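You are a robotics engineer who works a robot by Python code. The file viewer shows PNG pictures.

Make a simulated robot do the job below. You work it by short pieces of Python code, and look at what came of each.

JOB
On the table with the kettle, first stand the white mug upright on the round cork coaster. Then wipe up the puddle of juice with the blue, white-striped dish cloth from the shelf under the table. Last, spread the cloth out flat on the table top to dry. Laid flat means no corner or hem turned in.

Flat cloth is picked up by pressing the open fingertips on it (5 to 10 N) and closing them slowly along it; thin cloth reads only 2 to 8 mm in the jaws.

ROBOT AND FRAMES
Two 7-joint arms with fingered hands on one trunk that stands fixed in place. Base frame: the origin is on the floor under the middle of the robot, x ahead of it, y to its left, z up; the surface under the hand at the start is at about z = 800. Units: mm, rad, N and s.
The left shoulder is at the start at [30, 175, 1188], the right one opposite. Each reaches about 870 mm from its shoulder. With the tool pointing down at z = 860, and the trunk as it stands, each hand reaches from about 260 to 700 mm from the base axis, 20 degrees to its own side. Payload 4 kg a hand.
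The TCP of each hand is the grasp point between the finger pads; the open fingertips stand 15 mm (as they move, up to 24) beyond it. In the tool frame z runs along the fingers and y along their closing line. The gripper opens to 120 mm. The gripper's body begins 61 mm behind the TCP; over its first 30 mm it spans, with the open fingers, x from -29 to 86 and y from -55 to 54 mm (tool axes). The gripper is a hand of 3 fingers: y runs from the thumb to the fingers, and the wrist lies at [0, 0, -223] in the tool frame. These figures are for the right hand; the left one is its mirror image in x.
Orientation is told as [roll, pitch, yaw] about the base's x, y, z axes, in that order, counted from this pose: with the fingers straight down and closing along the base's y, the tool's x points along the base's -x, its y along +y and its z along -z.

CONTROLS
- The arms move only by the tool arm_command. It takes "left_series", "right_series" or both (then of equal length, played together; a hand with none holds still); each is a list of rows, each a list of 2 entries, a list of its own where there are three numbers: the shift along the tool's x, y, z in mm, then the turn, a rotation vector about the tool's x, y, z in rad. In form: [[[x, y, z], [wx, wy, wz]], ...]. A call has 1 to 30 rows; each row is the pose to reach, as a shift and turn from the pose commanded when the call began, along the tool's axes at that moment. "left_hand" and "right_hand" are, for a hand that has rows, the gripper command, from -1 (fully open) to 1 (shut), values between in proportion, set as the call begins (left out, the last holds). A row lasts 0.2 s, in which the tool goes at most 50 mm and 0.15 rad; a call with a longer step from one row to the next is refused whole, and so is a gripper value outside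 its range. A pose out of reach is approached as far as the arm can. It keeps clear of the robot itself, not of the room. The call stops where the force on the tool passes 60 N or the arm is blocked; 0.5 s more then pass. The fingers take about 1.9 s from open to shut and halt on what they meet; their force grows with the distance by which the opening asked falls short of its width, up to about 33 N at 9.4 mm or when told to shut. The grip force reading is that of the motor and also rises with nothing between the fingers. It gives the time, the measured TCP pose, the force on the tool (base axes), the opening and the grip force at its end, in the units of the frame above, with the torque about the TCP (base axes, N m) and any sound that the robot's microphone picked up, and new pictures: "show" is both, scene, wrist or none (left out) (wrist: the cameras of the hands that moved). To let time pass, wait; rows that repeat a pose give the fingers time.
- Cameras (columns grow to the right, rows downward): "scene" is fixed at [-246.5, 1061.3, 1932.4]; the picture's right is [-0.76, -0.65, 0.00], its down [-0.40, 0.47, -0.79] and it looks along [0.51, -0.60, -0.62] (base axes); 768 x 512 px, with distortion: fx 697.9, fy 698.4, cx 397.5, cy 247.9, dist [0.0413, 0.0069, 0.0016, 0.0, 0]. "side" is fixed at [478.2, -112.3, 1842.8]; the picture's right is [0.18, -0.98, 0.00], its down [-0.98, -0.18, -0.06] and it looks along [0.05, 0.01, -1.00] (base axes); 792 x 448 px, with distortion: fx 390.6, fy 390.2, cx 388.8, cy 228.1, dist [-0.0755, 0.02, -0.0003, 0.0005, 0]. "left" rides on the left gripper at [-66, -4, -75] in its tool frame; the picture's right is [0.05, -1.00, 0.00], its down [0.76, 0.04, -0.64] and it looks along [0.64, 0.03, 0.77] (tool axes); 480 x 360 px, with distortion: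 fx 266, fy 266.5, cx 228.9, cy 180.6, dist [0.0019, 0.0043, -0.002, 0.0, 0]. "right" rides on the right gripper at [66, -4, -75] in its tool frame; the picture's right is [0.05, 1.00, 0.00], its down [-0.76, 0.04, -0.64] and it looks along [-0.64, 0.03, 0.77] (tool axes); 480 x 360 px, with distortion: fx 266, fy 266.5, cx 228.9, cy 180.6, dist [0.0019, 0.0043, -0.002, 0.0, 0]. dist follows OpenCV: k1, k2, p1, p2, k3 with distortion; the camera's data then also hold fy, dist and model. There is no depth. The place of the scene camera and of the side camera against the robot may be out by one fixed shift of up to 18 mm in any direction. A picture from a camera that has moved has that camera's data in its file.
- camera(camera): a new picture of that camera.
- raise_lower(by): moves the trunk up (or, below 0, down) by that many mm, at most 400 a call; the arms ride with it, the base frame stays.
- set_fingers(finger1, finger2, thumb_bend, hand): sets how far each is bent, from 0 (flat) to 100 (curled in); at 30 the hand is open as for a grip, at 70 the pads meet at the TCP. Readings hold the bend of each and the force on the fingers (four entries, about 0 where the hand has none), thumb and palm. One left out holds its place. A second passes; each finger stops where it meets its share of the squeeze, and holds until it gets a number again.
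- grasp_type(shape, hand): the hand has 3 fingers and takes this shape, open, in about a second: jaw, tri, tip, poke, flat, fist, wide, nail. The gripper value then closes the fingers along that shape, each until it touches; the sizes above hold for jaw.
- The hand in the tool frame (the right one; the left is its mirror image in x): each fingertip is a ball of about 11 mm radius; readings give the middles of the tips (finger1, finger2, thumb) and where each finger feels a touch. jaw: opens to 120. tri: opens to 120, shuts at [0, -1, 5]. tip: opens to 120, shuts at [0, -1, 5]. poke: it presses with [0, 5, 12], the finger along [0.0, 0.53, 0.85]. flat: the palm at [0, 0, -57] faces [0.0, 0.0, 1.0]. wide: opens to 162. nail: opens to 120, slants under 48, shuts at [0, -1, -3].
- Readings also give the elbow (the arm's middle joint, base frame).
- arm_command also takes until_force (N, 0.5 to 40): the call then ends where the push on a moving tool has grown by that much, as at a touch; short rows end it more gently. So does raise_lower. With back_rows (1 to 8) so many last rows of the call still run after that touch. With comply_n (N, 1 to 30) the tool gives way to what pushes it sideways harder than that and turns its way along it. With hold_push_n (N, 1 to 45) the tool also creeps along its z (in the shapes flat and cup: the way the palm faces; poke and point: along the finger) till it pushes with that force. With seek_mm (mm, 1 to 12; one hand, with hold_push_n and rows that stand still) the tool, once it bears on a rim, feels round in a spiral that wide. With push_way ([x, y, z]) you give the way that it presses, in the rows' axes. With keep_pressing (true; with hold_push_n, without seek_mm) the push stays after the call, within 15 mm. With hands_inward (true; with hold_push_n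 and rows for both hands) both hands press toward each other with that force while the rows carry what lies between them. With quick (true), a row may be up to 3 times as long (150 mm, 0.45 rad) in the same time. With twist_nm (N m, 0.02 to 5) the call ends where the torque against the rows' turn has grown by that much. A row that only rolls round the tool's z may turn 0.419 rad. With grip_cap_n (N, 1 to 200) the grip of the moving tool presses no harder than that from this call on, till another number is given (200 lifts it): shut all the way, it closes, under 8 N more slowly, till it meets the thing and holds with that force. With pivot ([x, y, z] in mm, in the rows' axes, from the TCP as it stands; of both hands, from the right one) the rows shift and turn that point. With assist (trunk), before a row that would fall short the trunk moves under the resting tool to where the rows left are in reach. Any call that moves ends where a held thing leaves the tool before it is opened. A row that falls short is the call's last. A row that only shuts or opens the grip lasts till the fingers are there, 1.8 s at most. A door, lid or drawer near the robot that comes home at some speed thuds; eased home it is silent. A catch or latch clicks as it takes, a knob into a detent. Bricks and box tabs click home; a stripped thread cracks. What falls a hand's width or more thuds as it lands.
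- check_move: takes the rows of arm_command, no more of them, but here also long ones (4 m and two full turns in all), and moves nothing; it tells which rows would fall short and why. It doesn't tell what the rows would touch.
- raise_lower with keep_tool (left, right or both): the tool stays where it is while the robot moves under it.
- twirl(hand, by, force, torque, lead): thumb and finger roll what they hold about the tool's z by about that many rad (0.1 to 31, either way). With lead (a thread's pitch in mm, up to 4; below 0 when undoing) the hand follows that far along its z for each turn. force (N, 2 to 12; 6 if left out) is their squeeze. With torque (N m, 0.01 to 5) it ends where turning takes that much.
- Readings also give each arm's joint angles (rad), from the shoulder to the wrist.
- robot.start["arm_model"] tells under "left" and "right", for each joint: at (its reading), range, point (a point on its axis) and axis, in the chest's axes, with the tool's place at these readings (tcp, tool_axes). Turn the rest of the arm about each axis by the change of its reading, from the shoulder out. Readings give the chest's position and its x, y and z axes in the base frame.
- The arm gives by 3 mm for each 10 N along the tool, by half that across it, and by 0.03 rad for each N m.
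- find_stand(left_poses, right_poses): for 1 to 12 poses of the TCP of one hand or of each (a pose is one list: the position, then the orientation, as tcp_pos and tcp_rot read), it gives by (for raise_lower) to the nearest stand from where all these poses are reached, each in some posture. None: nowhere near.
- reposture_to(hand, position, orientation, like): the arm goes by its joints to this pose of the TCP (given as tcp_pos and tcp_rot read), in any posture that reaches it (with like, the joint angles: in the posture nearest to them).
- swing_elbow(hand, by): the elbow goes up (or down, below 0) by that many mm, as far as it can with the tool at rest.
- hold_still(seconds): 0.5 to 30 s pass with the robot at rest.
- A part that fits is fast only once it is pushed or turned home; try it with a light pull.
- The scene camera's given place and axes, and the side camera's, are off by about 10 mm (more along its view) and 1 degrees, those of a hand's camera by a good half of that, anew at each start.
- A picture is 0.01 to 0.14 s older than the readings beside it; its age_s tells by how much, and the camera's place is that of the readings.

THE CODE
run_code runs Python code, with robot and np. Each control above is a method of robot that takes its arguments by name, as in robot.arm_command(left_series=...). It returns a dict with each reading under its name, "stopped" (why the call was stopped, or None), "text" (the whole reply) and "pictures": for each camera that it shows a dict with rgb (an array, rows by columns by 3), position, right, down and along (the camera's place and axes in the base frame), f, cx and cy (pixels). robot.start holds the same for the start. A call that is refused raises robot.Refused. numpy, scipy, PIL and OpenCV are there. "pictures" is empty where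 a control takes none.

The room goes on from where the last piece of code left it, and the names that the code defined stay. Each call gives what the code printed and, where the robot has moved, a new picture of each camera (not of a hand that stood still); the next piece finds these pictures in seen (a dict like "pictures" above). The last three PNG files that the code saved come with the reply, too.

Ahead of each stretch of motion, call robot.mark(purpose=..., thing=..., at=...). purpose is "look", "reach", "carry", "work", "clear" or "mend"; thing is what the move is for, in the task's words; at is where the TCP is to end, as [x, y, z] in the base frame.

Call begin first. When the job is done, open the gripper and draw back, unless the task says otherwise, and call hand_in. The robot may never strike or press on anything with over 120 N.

Request:
begin()

```text
The code runs in /workdir/runs/start0.
t: 0.0
left_tcp_pos: [550.1, 257.2, 1026.7]
left_tcp_rot: [0.001, 0.0, 0.0]
left_wrist_force: [0.2, 0.1, 0.0]
left_moment: [-0.04, 0.01, 0.0]
left_opening: 119.7
left_grasp_force: 0.1
left_shape: jaw
left_bend: [30.0, 30.0, 30.0]
left_finger forces: [0.1, 0.0, 0.0, 0.0, 0.0, 0.1]
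left_fingertips: [[-15.2, 71.8, 4.9], [15.0, 70.5, 5.0], [0.4, -72.3, 2.9]]
left_joint angles: [0.016, 0.728, -0.145, 1.431, -0.307, 0.967, 1.623]
left_elbow: [275.9, 261.6, 1396.4]
right_tcp_pos: [578.7, -241.7, 1053.0]
right_tcp_rot: [0.0, 0.0, -0.001]
right_wrist_force: [-0.3, -0.1, 0.2]
right_moment: [-0.02, 0.03, 0.01]
right_opening: 120.2
right_grasp_force: 0.1
right_shape: jaw
right_bend: [30.0, 30.0, 30.0]
right_finger forces: [0.1, 0.0, 0.0, 0.0, 0.1, 0.0]
right_fingertips: [[15.3, 70.3, 4.5], [-14.9, 70.1, 5.0], [-0.3, -72.3, 3.5]]
right_joint angles: [0.098, 0.777, 0.066, 1.267, -0.443, 1.121, -1.422]
right_elbow: [285.9, -267.5, 1378.6]
trunk travel left (down, up): [-250.0, 290.0]
chest position: [1.1, 0.1, 1188.4]
chest axes: [[1.0, 0.0, -0.0005], [0.0, 1.0, 0.0], [0.0005, 0.0, 1.0]]
at 0 s; pictures: scene, right, left, side
```

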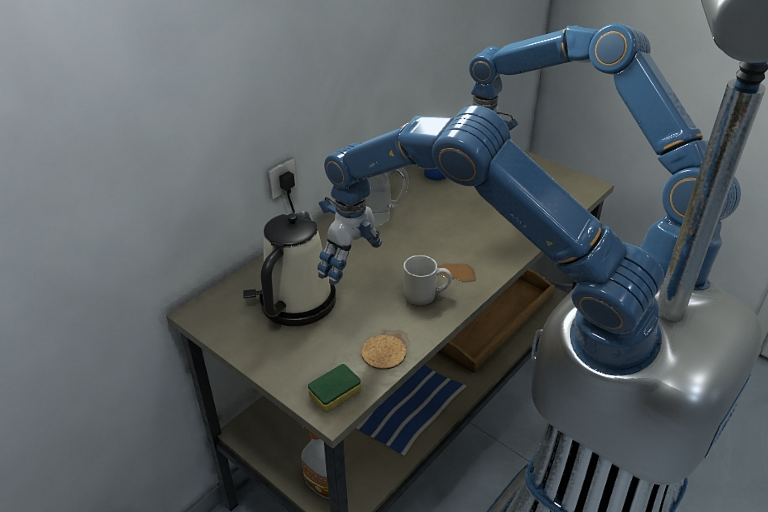

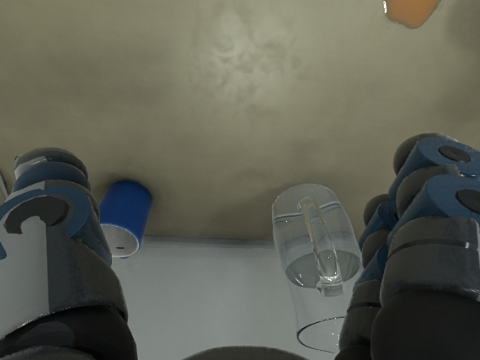

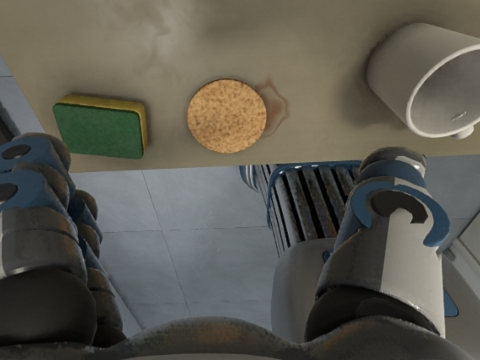

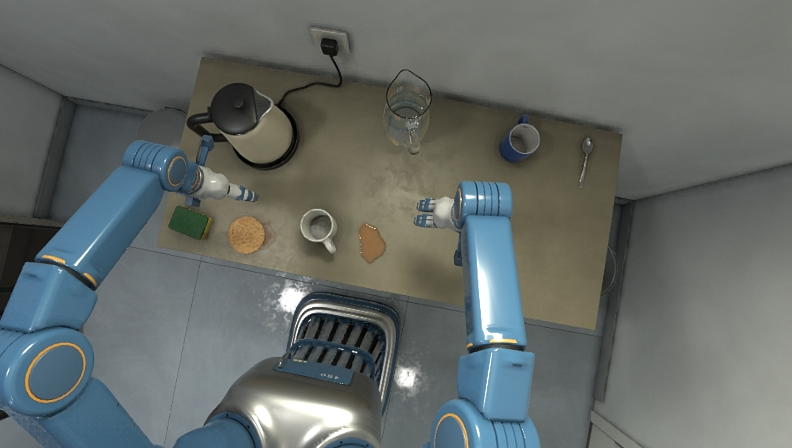

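```python
import numpy as np, cv2, json
from PIL import Image
S=robot.start
print(S.keys())
for k,v in S['pictures'].items():
    print(k,{a:(b if a!='rgb' else b.shape) for a,b in v.items()})
print(json.dumps(S['arm_model'],default=str))
def crop(img,x0,y0,x1,y1,s,name):
    im=Image.fromarray(img[y0:y1,x0:x1]).resize(((x1-x0)*s,(y1-y0)*s),Image.BICUBIC); im.save(name)
P0=S['pictures']
crop(P0['scene']['rgb'],280,230,580,512,4,'a.png')
crop(P0['side']['rgb'],140,150,440,320,4,'b.png')
crop(P0['left']['rgb'],0,0,480,360,2,'c.png')
```

```text
dict_keys(['stopped', 'text', 't', 'left_tcp_pos', 'left_tcp_rot', 'left_wrist_force', 'left_moment', 'left_opening', 'left_grasp_force', 'left_shape', 'left_bend', 'left_finger forces', 'left_fingertips', 'left_joint angles', 'left_elbow', 'right_tcp_pos', 'right_tcp_rot', 'right_wrist_force', 'right_moment', 'right_opening', 'right_grasp_force', 'right_shape', 'right_bend', 'right_finger forces', 'right_fingertips', 'right_joint angles', 'right_elbow', 'trunk travel left (down, up)', 'chest position', 'chest axes', 'pictures', 'arm_model'])
scene {'position': array([-246.5, 1061.3, 1932.4]), 'right': array([-0.7594, -0.6506,  0.    ]), 'down': array([-0.4023,  0.4695, -0.7859]), 'along': array([ 0.5113, -0.5969, -0.6183]), 'f': 697.9, 'cx': 397.5, 'cy': 247.9, 'fy': 698.4, 'dist': array([0.0413, 0.0069, 0.0016, 0.    , 0.    ]), 'model': 'radial', 'age_s': 0.077, 'rgb': (512, 768, 3)}
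right {'position': array([ 511.9, -245.2, 1128.2]), 'right': array([-5.440e-02,  9.985e-01, -7.000e-04]), 'down': array([0.7648, 0.0421, 0.6428]), 'along': array([ 0.6419,  0.0344, -0.766 ]), 'f': 266.0, 'cx': 228.9, 'cy': 180.6, 'fy': 266.5, 'dist': array([ 0.0019,  0.0043, -0.002 ,  0.    ,  0.    ]), 'model': 'radial', 'age_s': 0.023, 'rgb': (360, 480, 3)}
left {'position': array([ 615.8,  252.4, 1102.4]), 'right': array([-5.350e-02, -9.985e-01, -5.000e-04]), 'down': array([-0.7644,  0.0406,  0.6435]), 'along': array([-0.6426,  0.0348, -0.7655]), 'f': 266.0, 'cx': 228.9, 'cy': 180.6, 'fy': 266.5, 'dist': array([ 0.0019,  0.0043, -0.002 ,  0.    ,  0.    ]), 'model': 'radial', 'age_s': 0.022, 'rgb': (360, 480, 3)}
side {'position': array([ 478.2, -112.3, 1842.8]), 'right': array([ 0.1832, -0.9831,  0.    ]), 'down': array([-0.9816, -0.1829, -0.0551]), 'along': array([ 0.0542,  0.0101, -0.9985]), 'f': 390.6, 'cx': 388.8, 'cy': 228.1, 'fy': 390.2, 'dist': array([-0.0755,  0.02  , -0.0003,  0.0005,  0.    ]), 'model': 'radial', 'age_s': 0.085, 'rgb': (448, 792, 3)}
{"left": {"at": [0.01484, 0.72763, -0.14416, 1.43169, -0.30753, 0.96674, 1.62298], "range": [[-2.25147, 2.25147], [-1.46608, 2.05949], [-2.56563, 2.56563], [0.03491, 2.56563], [-2.86234, 2.86234], [-2.00713, 2.00713], [-3.00197, 3.00197]], "point": [[29.5, 120.1, -150.1], [29.4, 175.0, 0.2], [95.8, 201.5, 69.9], [277.2, 260.4, 208.5], [378.0, 266.0, 181.0], [549.8, 257.1, 62.4], [549.8, 257.1, -7.6]], "axis": [[-0.0005, 0.3429, 0.9394], [-0.0147, 0.9393, -0.3429], [-0.6646, -0.2653, -0.6985], [-0.1218, 0.9608, -0.2491], [-0.8222, 0.0429, 0.5675], [0.0522, 0.9986, 0.0001], [-0.0005, -0.0001, 1.0]], "slides": [false, false, false, false, false, false, false], "tcp": [549.9, 257.1, -160.2], "tool_axes": [[-1.0, 0.0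, -0.0005], [0.0, 1.0, 0.0001], [0.0005, 0.0001, -1.0]]}, "right": {"at": [0.09861, 0.77632, 0.06685, 1.26659, -0.44279, 1.1212, -1.42279], "range": [[-2.25147, 2.25147], [-1.46608, 2.05949], [-2.56563, 2.56563], [0.03491, 2.56563], [-2.86234, 2.86234], [-2.00713, 2.00713], [-3.00197, 3.00197]], "point": [[29.5, -120.2, -150.1], [29.4, -175.0, 0.2], [99.0, -205.9, 64.8], [287.1, -269.5, 191.8], [391.0, -269.6, 178.5], [577.1, -241.9, 87.9], [577.2, -241.9, 17.9]], "axis": [[0.0005, 0.3429, -0.9394], [0.0983, 0.9348, 0.3413], [0.697, -0.3094, 0.6469], [0.0507, 0.9211, 0.386], [0.8912, 0.1328, -0.4338], [-0.1474, 0.9891, 0.0], [0.0009, 0.0001, -1.0]], "slides": [false, false, false, false, false, false, false], "tcp": [577.3, -241.8, -134.7], "tool_axes": [[-1.0, 0.0001, -0.0009], [0.0001, 1.0, 0.0001], [0.0009, 0.0001, -1.0]]}}
at 0 s; pictures: a.png, b.png, c.png
```

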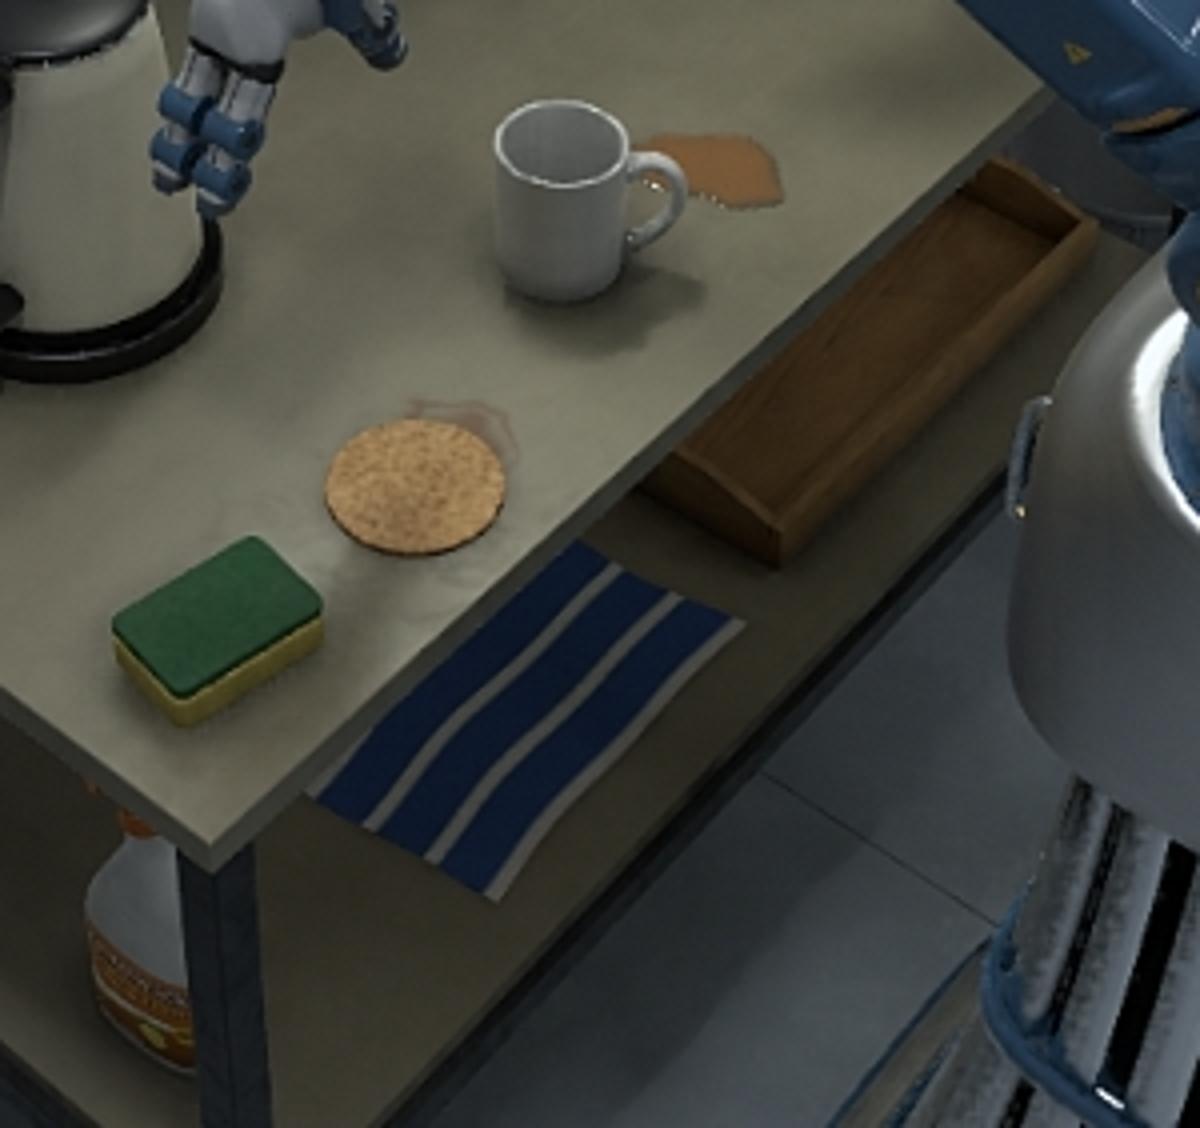

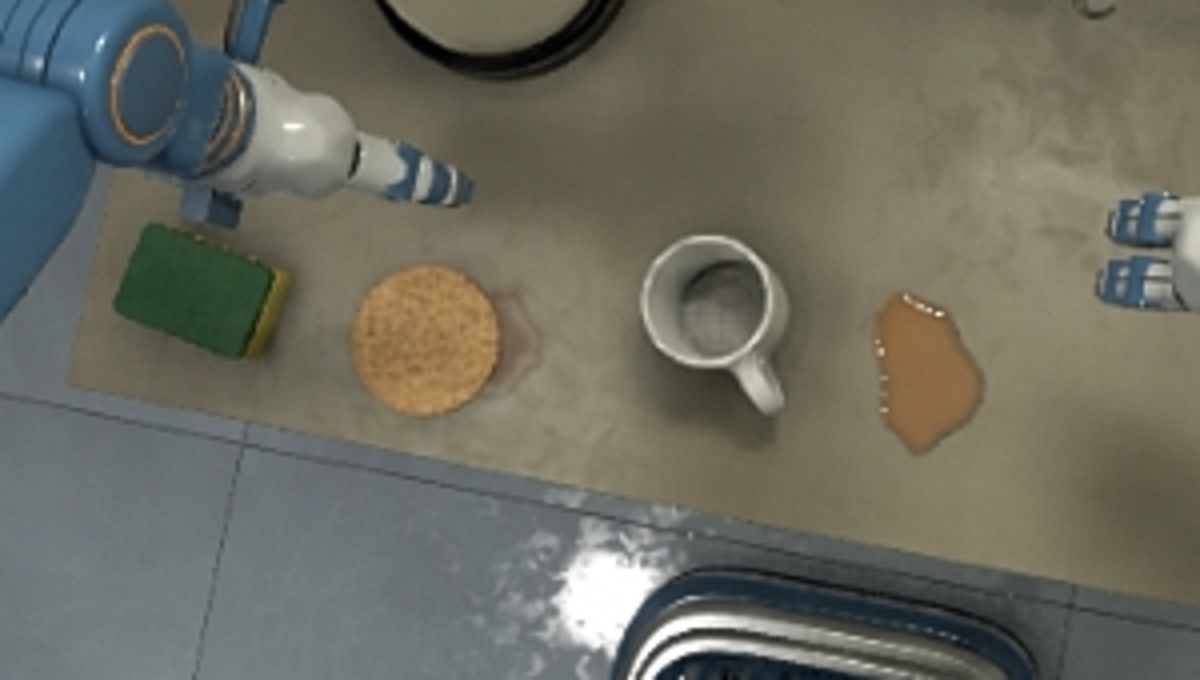

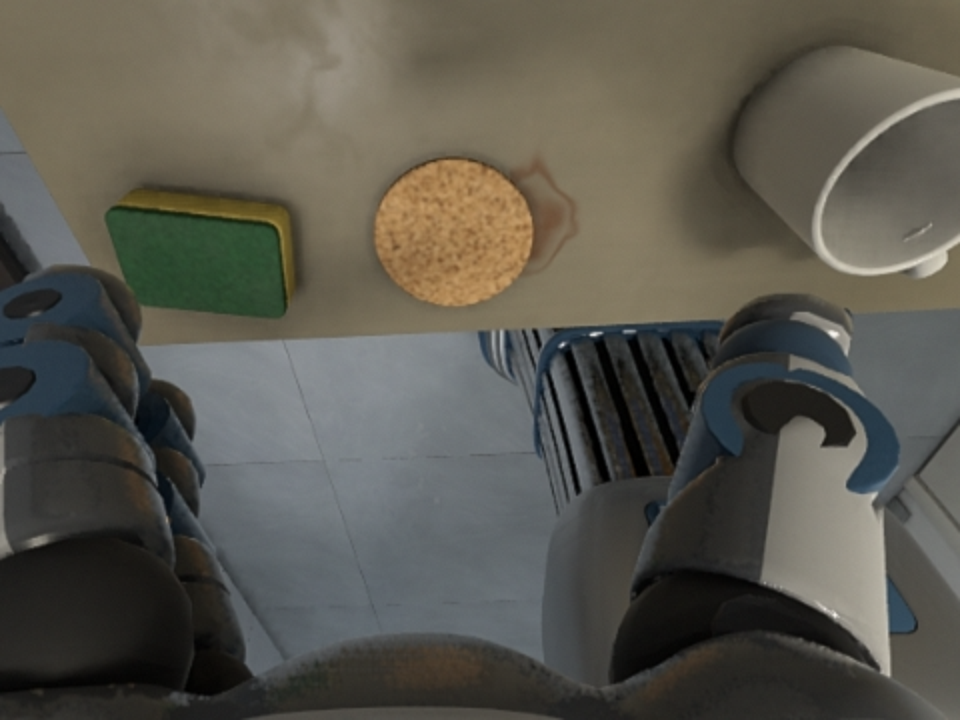

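```python
from scipy.spatial.transform import Rotation as Rot
from scipy.optimize import least_squares
np.set_printoptions(precision=1,suppress=True,linewidth=150)
def K(c): return np.array([[c['f'],0,c['cx']],[0,c['fy'],c['cy']],[0,0,1.]])
def Rc(c): return np.array([c['right'],c['down'],c['along']],float)
def ray(c,u,v):
    p=cv2.undistortPoints(np.array([[[u,v]]],float),K(c),np.array(c['dist'],float))[0,0]
    d=Rc(c).T@np.array([p[0],p[1],1.]); return np.array(c['position'],float),d/np.linalg.norm(d)
def onz(c,u,v,z):
    o,d=ray(c,u,v); return o+d*(z-o[2])/d[2]
def onx(c,u,v,x):
    o,d=ray(c,u,v); return o+d*(x-o[0])/d[0]
def proj(c,P):
    P=np.atleast_2d(np.array(P,float)); q=(P-c['position'])@Rc(c).T
    return cv2.projectPoints(q,np.zeros(3),np.zeros(3),K(c),np.array(c['dist'],float))[0][:,0]
def tri(obs):
    A=np.zeros((3,3));b=np.zeros(3);rs=[]
    for c,u,v in obs:
        o,d=ray(c,u,v);M=np.eye(3)-np.outer(d,d);A+=M;b+=M@o;rs.append((o,M))
    p=np.linalg.solve(A,b); return p,[round(float(np.linalg.norm(M@(p-o))),1) for o,M in rs]
sc,sd,lf,rt=P0['scene'],P0['side'],P0['left'],P0['right']
def A_(u,v): return (sc,280+(u+.5)/4-.5,230+(v+.5)/4-.5)
def B_(u,v): return (sd,140+(u+.5)/4-.5,150+(v+.5)/4-.5)
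def C_(u,v): return (lf,(u+.5)/2-.5,(v+.5)/2-.5)
print('coaster',tri([A_(415,485),B_(426,340),C_(454,231)]))
for o in [A_(415,485),B_(426,340),C_(454,231)]: print(onz(*o,805))
print('mug rim',tri([A_(562,141),B_(708,301)]))
print('table corner',tri([A_(212,845),B_(70,385)]))
print('puddle',tri([A_(715,170),B_(928,372)]))
for nm,(u,v) in dict(fl=(159,245),bl=(203,57),br=(622,133),fr=(596,329)).items(): print(nm,onz(sd,u,v,800))
for nm,(u,v) in dict(fl=(333,441),bl=(168,316),fr=(613,186)).items(): print(nm,onz(sc,u,v,800))
print('edge left cam',onz(*C_(150,344),800),onz(*C_(470,331),800),onz(*C_(940,309),800),onz(*C_(20,150),800),onz(*C_(85,262),800))
crop(sc['rgb'],150,280,450,512,4,'a.png')
im=sc['rgb'].astype(float); im=(255*(im/255)**0.55).astype(np.uint8)
crop(im,160,230,640,512,3,'b.png')
crop(sd['rgb'],140,20,660,350,3,'c.png')
```

```text
coaster (array([461.5, 269.1, 805.9]), [9.2, 14.6, 9.5])
[471.5 270.8 805. ]
[447.  271.8 805. ]
[469.2 263.  805. ]
mug rim (array([514.2,  76.4, 902.1]), [10.9, 10.9])
table corner (array([378.2, 510.9, 812.2]), [8.0, 8.0])
puddle (array([497.4, -58.1, 804.3]), [11.0, 11.0])
fl [373.8 508.3 800. ]
bl [915.1 503.6 800. ]
br [ 915.5 -692.7  800. ]
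fr [ 368.5 -701.9  800. ]
fl [391.9 507.9 800. ]
bl [928.9 509.1 800. ]
fr [ 400.  -668.9  800. ]
edge left cam [390.1 487.6 800. ] [389.8 256.4 800. ] [390.6 -64.8 800. ] [527.2 500.9 800. ] [457.4 500.6 800. ]
at 0 s; pictures: a.png, b.png, c.png
```

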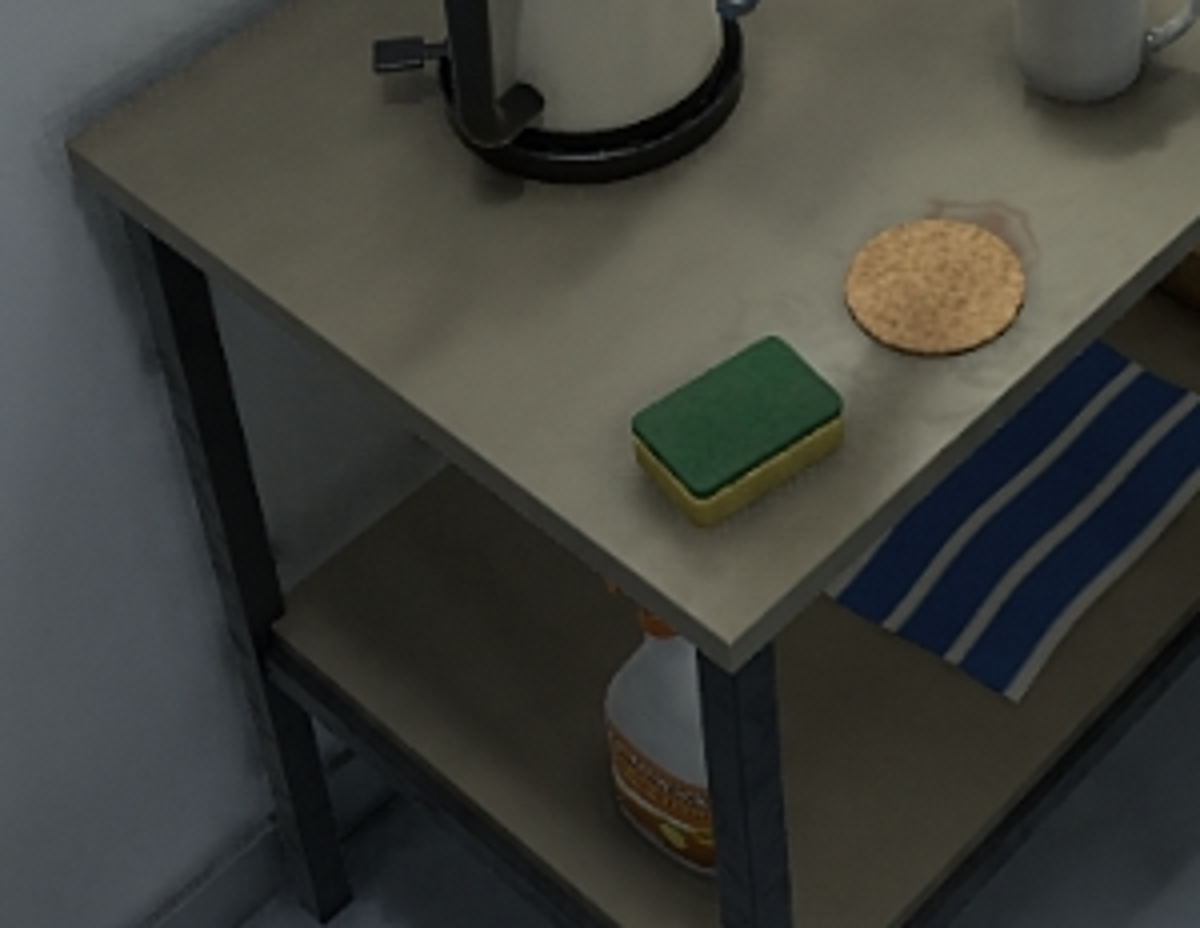

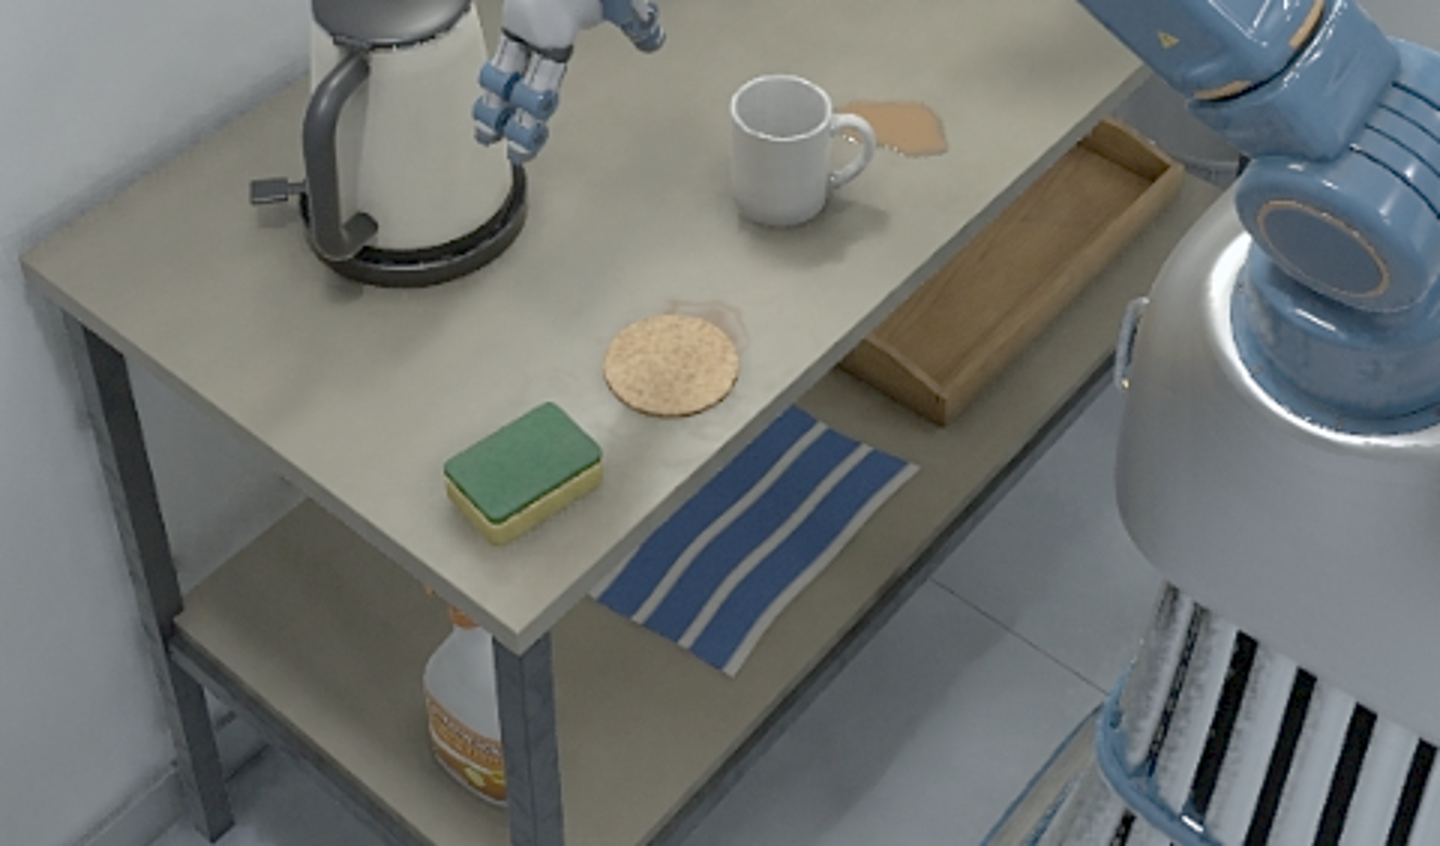

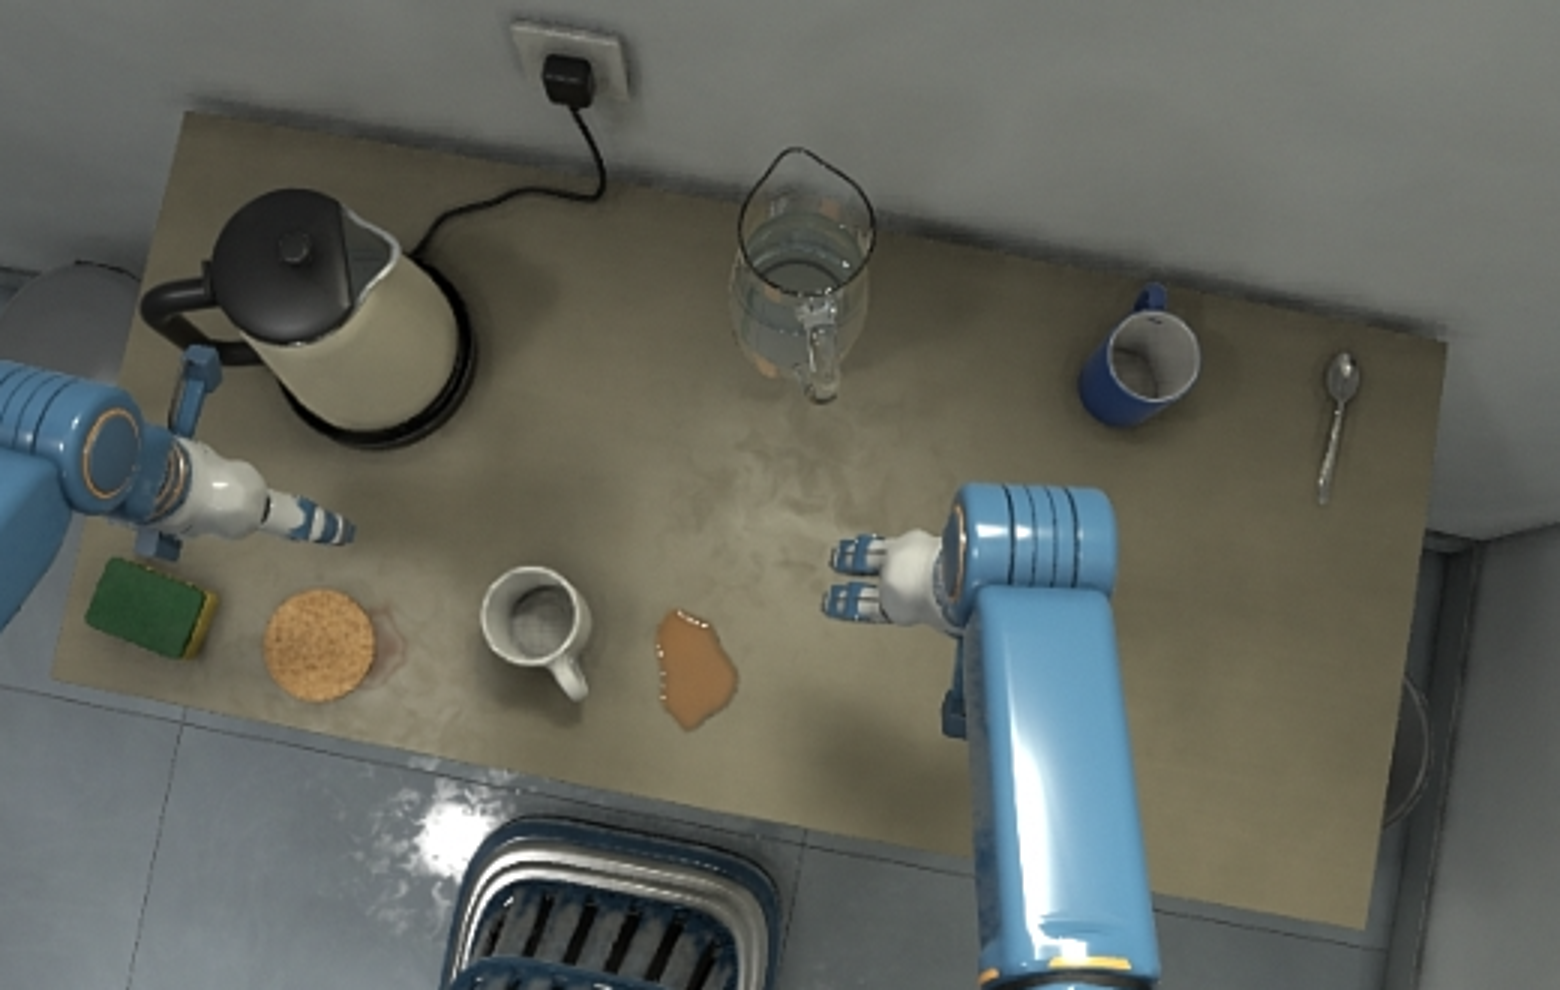

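```python
def ony(c,u,v,y):
    o,d=ray(c,u,v); return o+d*(y-o[1])/d[1]
def b_(u,v): return (sc,160+(u+.5)/3-.5,230+(v+.5)/3-.5)
def a_(u,v): return (sc,150+(u+.5)/4-.5,280+(v+.5)/4-.5)
print('back leg foot',onz(*a_(325,920),0), onz(*a_(352,900),0))
print('table corners',onz(*a_(68,147),800),onz(*a_(733,642),800))
for z in [250,300,350,400,420,450,480,500]:
    print(z,'shelf backleft',onz(*a_(272,630),z),'left edge',onz(*a_(620,920),z),'front',onz(*a_(895,920),z),onz(*b_(1110,355),z),'back edge',onz(*a_(445,465),z))
R0=np.array([[-1,0,0],[0,1,0],[0,0,-1.]])
def Rtool(rpy): return Rot.from_euler('xyz',rpy).as_matrix()@R0
def tips(r,h): 
    return np.array(r[h+'_tcp_pos'])+np.array(r[h+'_fingertips'])@Rtool(r[h+'_tcp_rot']).T
def overlay(c,pts,box,s,name,gam=0.7):
    x0,y0,x1,y1=box
    im=(255*(c['rgb']/255.)**gam).astype(np.uint8)
    im=cv2.resize(im[y0:y1,x0:x1],None,fx=s,fy=s,interpolation=cv2.INTER_CUBIC)
    if len(pts):
      for p in proj(c,pts):
        cv2.circle(im,(int((p[0]-x0+.5)*s),int((p[1]-y0+.5)*s)),3,(255,0,0),-1)
    Image.fromarray(im).save(name)
pts=np.vstack([tips(S,'left'),tips(S,'right')])
overlay(sc,pts,(300,150,420,300),7,'a.png')
overlay(sd,pts,(160,120,480,270),4,'b.png')
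overlay(lf,tips(S,'left'),(0,0,480,360),2,'c.png')
```

```text
back leg foot [904.  490.2   0. ] [901.5 466.7   0. ]
table corners [930.3 511.9 800. ] [393.5 506.6 800. ]
250 shelf backleft [965.2 444.7 250. ] left edge [607.5 439.4 250. ] front [469.9 322.3 250. ] [ 468.4 -441.8  250. ] back edge [986.3 265.1 250. ]
300 shelf backleft [929.2 463.  300. ] left edge [582.1 457.9 300. ] front [448.6 344.3 300. ] [ 447.1 -397.1  300. ] back edge [949.7 288.7 300. ]
350 shelf backleft [893.2 481.3 350. ] left edge [556.7 476.4 350. ] front [427.3 366.2 350. ] [ 425.9 -352.5  350. ] back edge [913.1 312.4 350. ]
400 shelf backleft [857.2 499.7 400. ] left edge [531.3 494.8 400. ] front [406.1 388.2 400. ] [ 404.6 -307.8  400. ] back edge [876.4 336.1 400. ]
420 shelf backleft [842.8 507.  420. ] left edge [521.2 502.2 420. ] front [397.5 397.  420. ] [ 396.1 -289.9  420. ] back edge [861.8 345.5 420. ]
450 shelf backleft [821.2 518.  450. ] left edge [505.9 513.3 450. ] front [384.8 410.2 450. ] [ 383.4 -263.1  450. ] back edge [839.8 359.7 450. ]
480 shelf backleft [799.6 529.  480. ] left edge [490.7 524.4 480. ] front [372.  423.3 480. ] [ 370.6 -236.3  480. ] back edge [817.8 373.9 480. ]
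500 shelf backleft [785.2 536.3 500. ] left edge [480.6 531.8 500. ] front [363.5 432.1 500. ] [ 362.1 -218.5  500. ] back edge [803.1 383.4 500. ]
at 0 s; pictures: a.png, b.png, c.png
```

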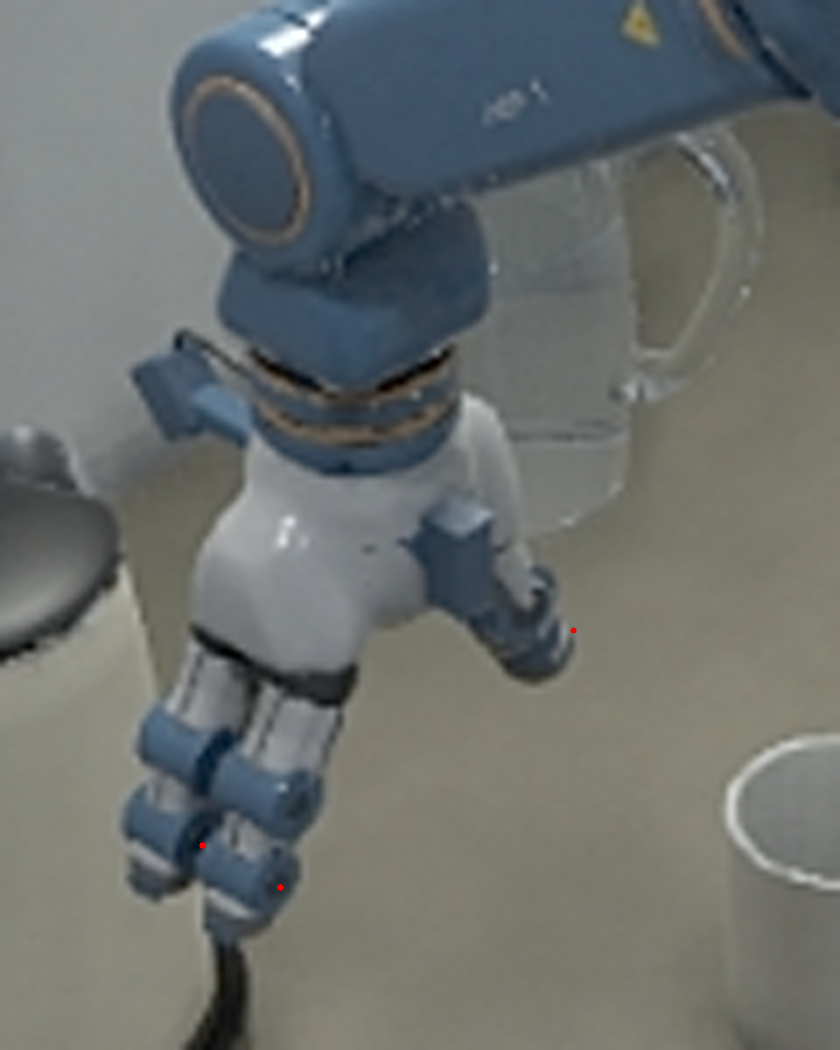

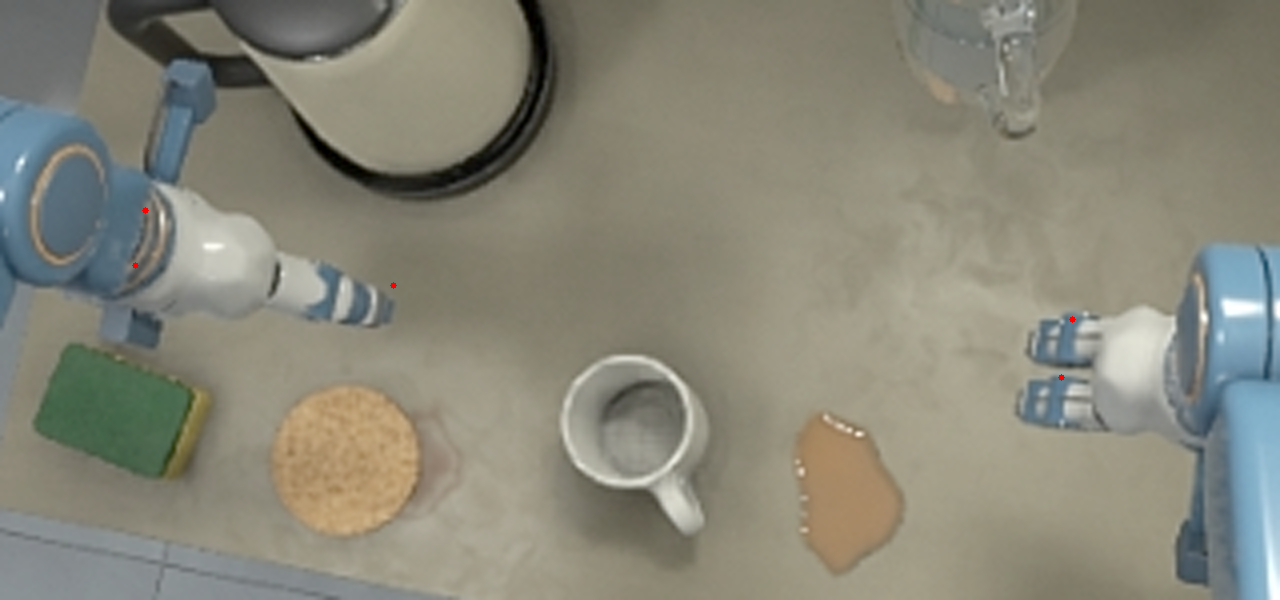

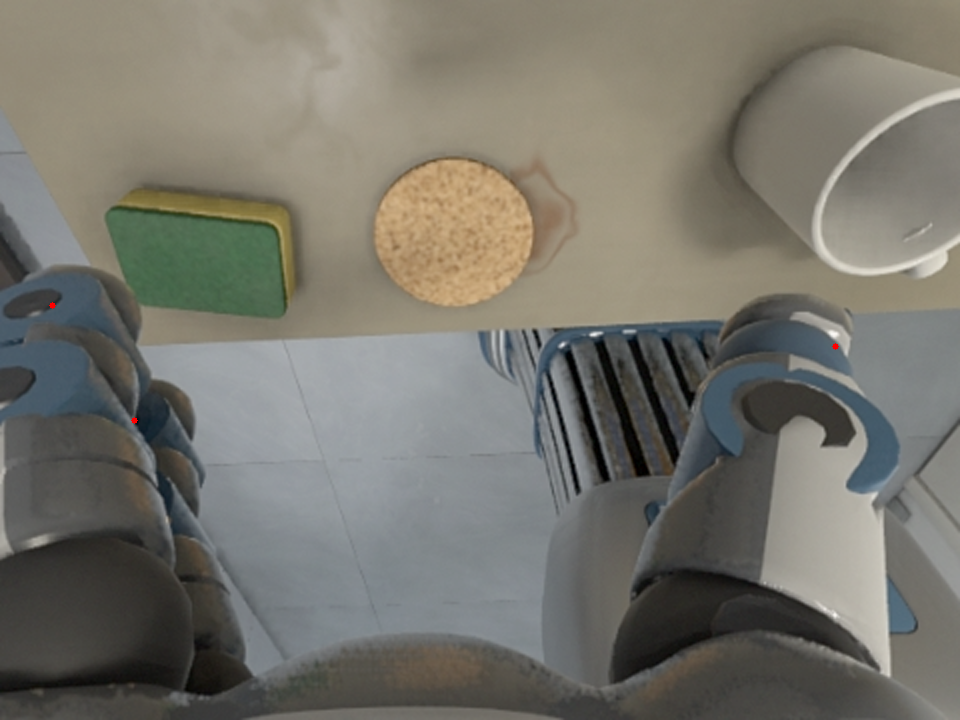

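```python
import copy
# small bundle adjustment: camera corrections with priors
def corr(c,p):
    c2=dict(c); R=Rot.from_rotvec(p[3:]).as_matrix()
    c2['position']=np.array(c['position'])+p[:3]
    for k in ['right','down','along']: c2[k]=R@np.array(c[k])
    return c2
tl,tr=tips(S,'left'),tips(S,'right')
def s7(u,v): return (300+(u+.5)/7-.5,150+(v+.5)/7-.5)
def s4(u,v): return (160+(u+.5)/4-.5,120+(v+.5)/4-.5)
def c3(u,v): return (140+(u+.5)/3-.5,20+(v+.5)/3-.5)
known=[('scene',tl[0],s7(160,862),1.5),('scene',tl[1],s7(238,905),1.5),('scene',tl[2],s7(535,645),1.5),
       ('side',tl[2],s4(372,308),1.5),('side',tr[1],s4(1050,341),1.5),('side',tr[0],s4(1040,404),1.5)]
feat={'coaster':(806,[('scene',A_(415,485)[1:]),('side',B_(426,340)[1:]),('left',C_(454,229)[1:])]),
 'fl':(800,[('scene',a_(733,642)[1:]),('side',B_(70,385)[1:])]),
 'bl':(800,[('scene',a_(68,147)[1:]),('side',c3(186,112))]),
 'fr':(800,[('scene',(613.5,186)),('side',c3(1366,929))]),
 'stain':(800,[('scene',A_(414,399)[1:]),('side',B_(518,285)[1:]),('left',C_(538,160)[1:])]),
 'rim':(None,[('scene',A_(562,141)[1:]),('side',B_(708,301)[1:])]),
 'pud':(801,[('scene',A_(782,203)[1:]),('side',B_(920,455)[1:])]),
 'sp1':(None,[('scene',A_(180,697)[1:]),('side',B_(115,308)[1:])]),
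 'sp2':(None,[('scene',A_(322,605)[1:]),('side',B_(243,356)[1:]),('left',C_(283,314)[1:])]),
 'sp3':(None,[('scene',A_(254,535)[1:]),('side',B_(274,270)[1:]),('left',C_(276,227)[1:])]),
 'sp4':(None,[('scene',A_(113,625)[1:]),('side',B_(150,225)[1:]),('left',C_(108,210)[1:])]),
}
names=list(feat); cams=['scene','side','left']
x0=np.concatenate([np.zeros(18)]+[tri([(P0[c],*uv) for c,uv in feat[n][1]])[0] for n in names])
def res(x):
    cc={c:corr(P0[c],x[6*i:6*i+6]) for i,c in enumerate(cams)}; r=[]
    r+=list(x[0:3]/14)+list(x[3:6]/0.012)+list(x[6:9]/14)+list(x[9:12]/0.012)+list(x[12:15]/4)+list(x[15:18]/0.007)
    for c,P,uv,s in known: r+=list((proj(cc[c],P)[0]-uv)/s)
    for j,n in enumerate(names):
        P=x[18+3*j:21+3*j]
        if feat[n][0]: r.append((P[2]-feat[n][0])/2)
        for c,uv in feat[n][1]: r+=list((proj(cc[c],P)[0]-uv)/0.8)
    return np.array(r)
sol=least_squares(res,x0,x_scale='jac'); x=sol.x
CC={c:x[6*i:6*i+6].copy() for i,c in enumerate(cams)}
for c in cams: print(c,CC[c][:3],np.degrees(CC[c][3:]))
for j,n in enumerate(names): print(n,x[18+3*j:21+3*j])
print('rms',np.sqrt(np.mean(sol.fun**2)))
scC,sdC,lfC=[corr(P0[c],CC[c]) for c in cams]
for z in (360,380,400):
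    print(z,[onz(scC,*A_(*p)[1:],z)[:2] for p in [(745,622),(497,902),(303,795),(578,540),(432,862),(368,828),(680,597),(618,565)]])
    print('   tray',onz(scC,*A_(780,567)[1:],z),'shelf front',onz(scC,*a_(895,920)[1:],z),'left',onz(scC,*a_(620,920)[1:],z),'bottle',onz(scC,*A_(150,1040)[1:],z))
print('mug rim',[onz(sdC,*B_(*p)[1:],897) for p in [(641,301),(775,301),(708,235),(708,367)]],'handle',onz(sdC,*B_(772,410)[1:],875))
print('puddle',[onz(sdC,*B_(*p)[1:],801)[:2] for p in [(900,292),(945,315),(985,380),(970,415),(920,455),(882,415),(877,330)]])
print('coaster',[onz(sdC,*B_(*p)[1:],805)[:2] for p in [(352,340),(500,340)]])
```

```text
scene [-4.8  6.7  5.4] [-0.4  0.1 -0.4]
side [ 7.7 -7.2 -9.7] [-0.  -0.6  0.3]
left [ 2.5 -3.2  6.8] [-0.2  0.1 -0. ]
coaster [466.9 259.  803.7]
fl [386.3 497.5 800.3]
bl [926.6 498.8 799.6]
fr [ 388.9 -701.9  799.7]
stain [508.3 208.5 802.6]
rim [520.7  61.5 898.5]
pud [451.1 -76.6 800.5]
sp1 [443.8 460.9 829.4]
sp2 [429.5 370.4 829.9]
sp3 [488.7 358.7 831. ]
sp4 [502.4 449.4 828.9]
rms 0.5547505749045356
360 [array([ 471.8, -114.3]), array([456.5, 188.3]), array([613.1, 208.7]), array([614.6, -97.4]), array([509.8, 192.5]), array([560.9, 200. ]), array([ 522.3, -102.4]), array([576.3, -97.3])]
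   tray [ 483.1 -174.7  360. ] shelf front [413.4 357.9 360. ] left [542.9 467.4 360. ] bottle [558.7 408.9 360. ]
380 [array([462.6, -99.3]), array([447.5, 199.5]), array([602.2, 219.6]), array([603.6, -82.6]), array([500.2, 203.6]), array([550.6, 211. ]), array([512.5, -87.6]), array([565.8, -82.6])]
   tray [ 473.8 -158.9  380. ] shelf front [405.  366.9 380. ] left [532.8 475.  380. ] bottle [548.5 417.3 380. ]
400 [array([453.5, -84.3]), array([438.5, 210.6]), array([591.2, 230.5]), array([592.7, -67.9]), array([490.5, 214.7]), array([540.3, 222. ]), array([502.7, -72.8]), array([555.3, -67.8])]
   tray [ 464.5 -143.2  400. ] shelf front [396.6 375.9 400. ] left [522.8 482.6 400. ] bottle [538.2 425.6 400. ]
mug rim [array([513. , 101.6, 897. ]), array([528.3,  22. , 897. ]), array([559.9,  69.8, 897. ]), array([481.7,  53.8, 897. ])] handle [463.2  14.  875. ]
puddle [array([554.1, -43.8]), array([544.7, -76. ]), array([ 507.4, -110.2]), array([ 482.9, -104.8]), array([450.8, -77.4]), array([471.9, -47.8]), array([526.5, -33.7])]
coaster [array([453.5, 309.4]), array([472.5, 210.8])]
at 0 s; pictures: none, as the robot has not moved
```

```python
from scipy.interpolate import CubicSpline, PchipInterpolator
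from scipy.spatial.transform import Slerp
last=S
cmd={h:(np.array(S[h+'_tcp_pos'],float),Rtool(S[h+'_tcp_rot'])) for h in ('left','right')}
def rpy_of(R): return Rot.from_matrix(R@R0.T).as_euler('xyz')
def sync(r,hs=('left','right')):
    for h in hs: cmd[h]=(np.array(r[h+'_tcp_pos'],float),Rtool(r[h+'_tcp_rot']))
def asR(o): 
    o=np.array(o,float); return o if o.shape==(3,3) else Rtool(np.radians(o))
def dense(start,wps,tk=None,N=400):
    P=np.array([start[0]]+[np.array(w[0],float) for w in wps]); Rs=Rot.from_matrix([start[1]]+[asR(w[1]) for w in wps])
    if tk is None:
        d=np.maximum(np.linalg.norm(np.diff(P,axis=0),axis=1),(Rs[:-1].inv()*Rs[1:]).magnitude()*330)+1e-3
        tk=np.r_[0,np.cumsum(d)]
    tk=np.array(tk,float)/tk[-1]; s=np.linspace(0,1,N)
    return s,PchipInterpolator(tk,P)(s) if len(P)>2 else P[0]+np.outer(s,P[1]-P[0]),Slerp(tk,Rs)(s)
def plan(wl=None,wr=None,step=40,tk=None,ease=True,st=None):
    st=st or cmd
    D={h:dense(st[h],w,tk) for h,w in (('left',wl),('right',wr)) if w}
    c=0
    for h,(s,P,R) in D.items():
        c=np.maximum(c,np.maximum(np.linalg.norm(np.diff(P,axis=0),axis=1),(R[:-1].inv()*R[1:]).magnitude()*330))
    L=np.r_[0,np.cumsum(c+1e-9)]
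    n=max(1,int(np.ceil(L[-1]/step+(1.0 if ease and L[-1]>step else 0))))
    w=np.ones(n)
    if ease and n>2: w[0]=w[-1]=0.5
    u=np.cumsum(w)/w.sum()*L[-1]
    idx=np.clip(np.searchsorted(L,u-1e-9),0,len(L)-1)
    return {h:[(P[i],R[i].as_matrix()) for i in idx] for h,(s,P,R) in D.items()}
def rows(h,poses):
    p0,Rr=cmd[h]
    return [[[float(v) for v in Rr.T@(p-p0)],[float(v) for v in Rot.from_matrix(Rr.T@R).as_rotvec()]] for p,R in poses]
def rep(r,hs=('left','right')):
    print('t',r['t'],'stopped:',r['stopped'],'chest',r.get('chest position'))
    for h in hs:
        print(' ',h,r[h+'_tcp_pos'],np.degrees(r[h+'_tcp_rot']),'F',r[h+'_wrist_force'],'open',r[h+'_opening'],'grip',r[h+'_grasp_force'],'elbow',r[h+'_elbow'])
def run(pl,resync=False,**kw):
    global last
    a={h+'_series':rows(h,p) for h,p in pl.items()}
    r=robot.arm_command(**a,**kw); last=r
    for h,p in pl.items():
        cmd[h]=p[-1]
        if r['stopped'] or resync or np.linalg.norm(np.array(r[h+'_tcp_pos'])-p[-1][0])>8: sync(r,[h])
    rep(r,list(pl)); 
    extra=[l for l in r['text'].split('\n') if not l.startswith(('left_','right_','t:','chest','trunk'))]
    if extra: print('  |',' | '.join(extra))
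    return r
def check(pl):
    r=robot.check_move(**{h+'_series':rows(h,p) for h,p in pl.items()}); print(r['text']); return r
pl=plan(wl=[((535,150,1005),(0,0,14)),((521,62,950),(0,0,25))])
check(pl)
robot.mark(purpose='reach',thing='white mug',at=[521,62,862])
r=run(pl)
```

```text
every row is in reach
left fingertips at the last pose, as now bent (base frame): [[505.0, 133.0, 946.0], [478.0, 120.0, 946.0], [552.0, -3.0, 948.0]]
t 2.0 stopped: None chest [1.0, 0.2, 1188.4]
  left [521.3, 61.7, 951.1] [ 0.   0.1 24.8] F [-1.1, -0.3, 0.6] open 119.7 grip 0.0 elbow [302.6, 137.0, 1381.3]
  | left joints allow a turn about the tool's z of: [5.934, -1.396]
at 2 s; pictures: scene, left, side
```

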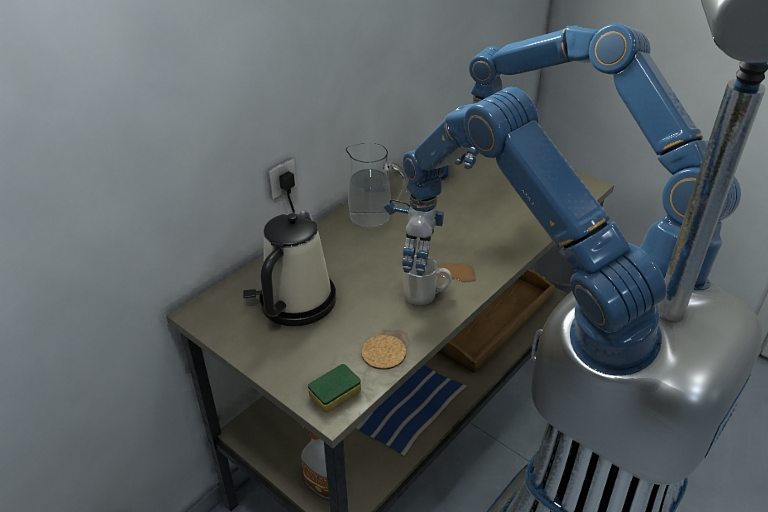

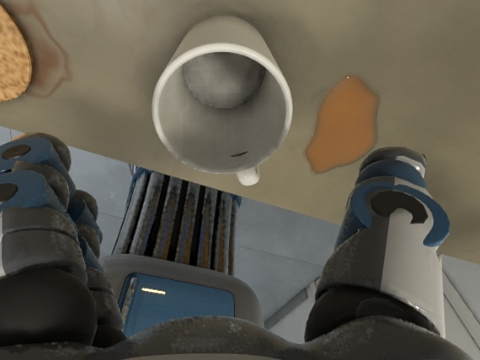

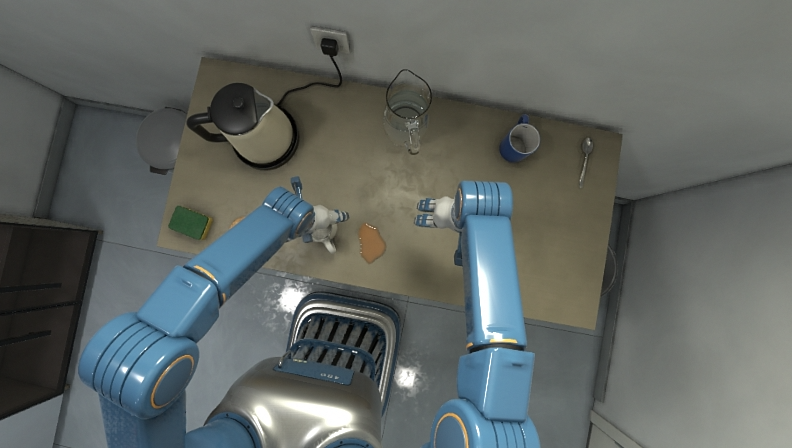

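```python
L1=seen['left']
def handcorr(c,ref=lf,p=None):
    p=CC['left'] if p is None else p
    M=Rc(c).T@Rc(ref)
    return corr(c,np.r_[M@p[:3],M@p[3:]])
def circ(P):
    P=np.array(P)[:,:2];A=np.c_[2*P,np.ones(len(P))];s=np.linalg.lstsq(A,(P**2).sum(1),rcond=None)[0];return s[:2],np.sqrt(s[2]+s[:2]@s[:2])
rim=[(152,110),(222,43),(293,108),(222,174),(172,60),(272,59),(174,155),(272,154)]
for c in (L1,handcorr(L1)):
    for z in (892,898,904): print(z,circ([onz(c,u,v,z) for u,v in rim]))
    print('pud tip',onz(c,315,173,801),onz(c,349,76,801), 'edge',onz(c,130,164,800),onz(c,330,222,800),'stain',onz(c,62,46,800))
cc=handcorr(L1)
th=np.linspace(0,2*np.pi,24)
overlay(cc,np.c_[521+41*np.cos(th),62+41*np.sin(th),898+0*th],(100,0,400,220),4,'a.png')
```

```text
892 (array([516.9,  63.6]), np.float64(38.44192540360982))
898 (array([519.8,  64.6]), np.float64(36.723210407922245))
904 (array([522.7,  65.6]), np.float64(35.0044954122274))
pud tip [449.9 -67.1 801. ] [547.7 -35.4 801. ] edge [387.4 120.6 800. ] [ 388.3 -130.8  800. ] stain [483.5 186.2 800. ]
892 (array([517.1,  60.1]), np.float64(40.42160099674897))
898 (array([520.1,  61.2]), np.float64(38.701493773587664))
904 (array([523. ,  62.2]), np.float64(36.98138655042358))
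pud tip [449.2 -74.6 801. ] [550.1 -41.8 801. ] edge [385.2 119.2 800. ] [ 385.3 -140.5  800. ] stain [484.3 186.5 800. ]
at 2 s; pictures: a.png
```

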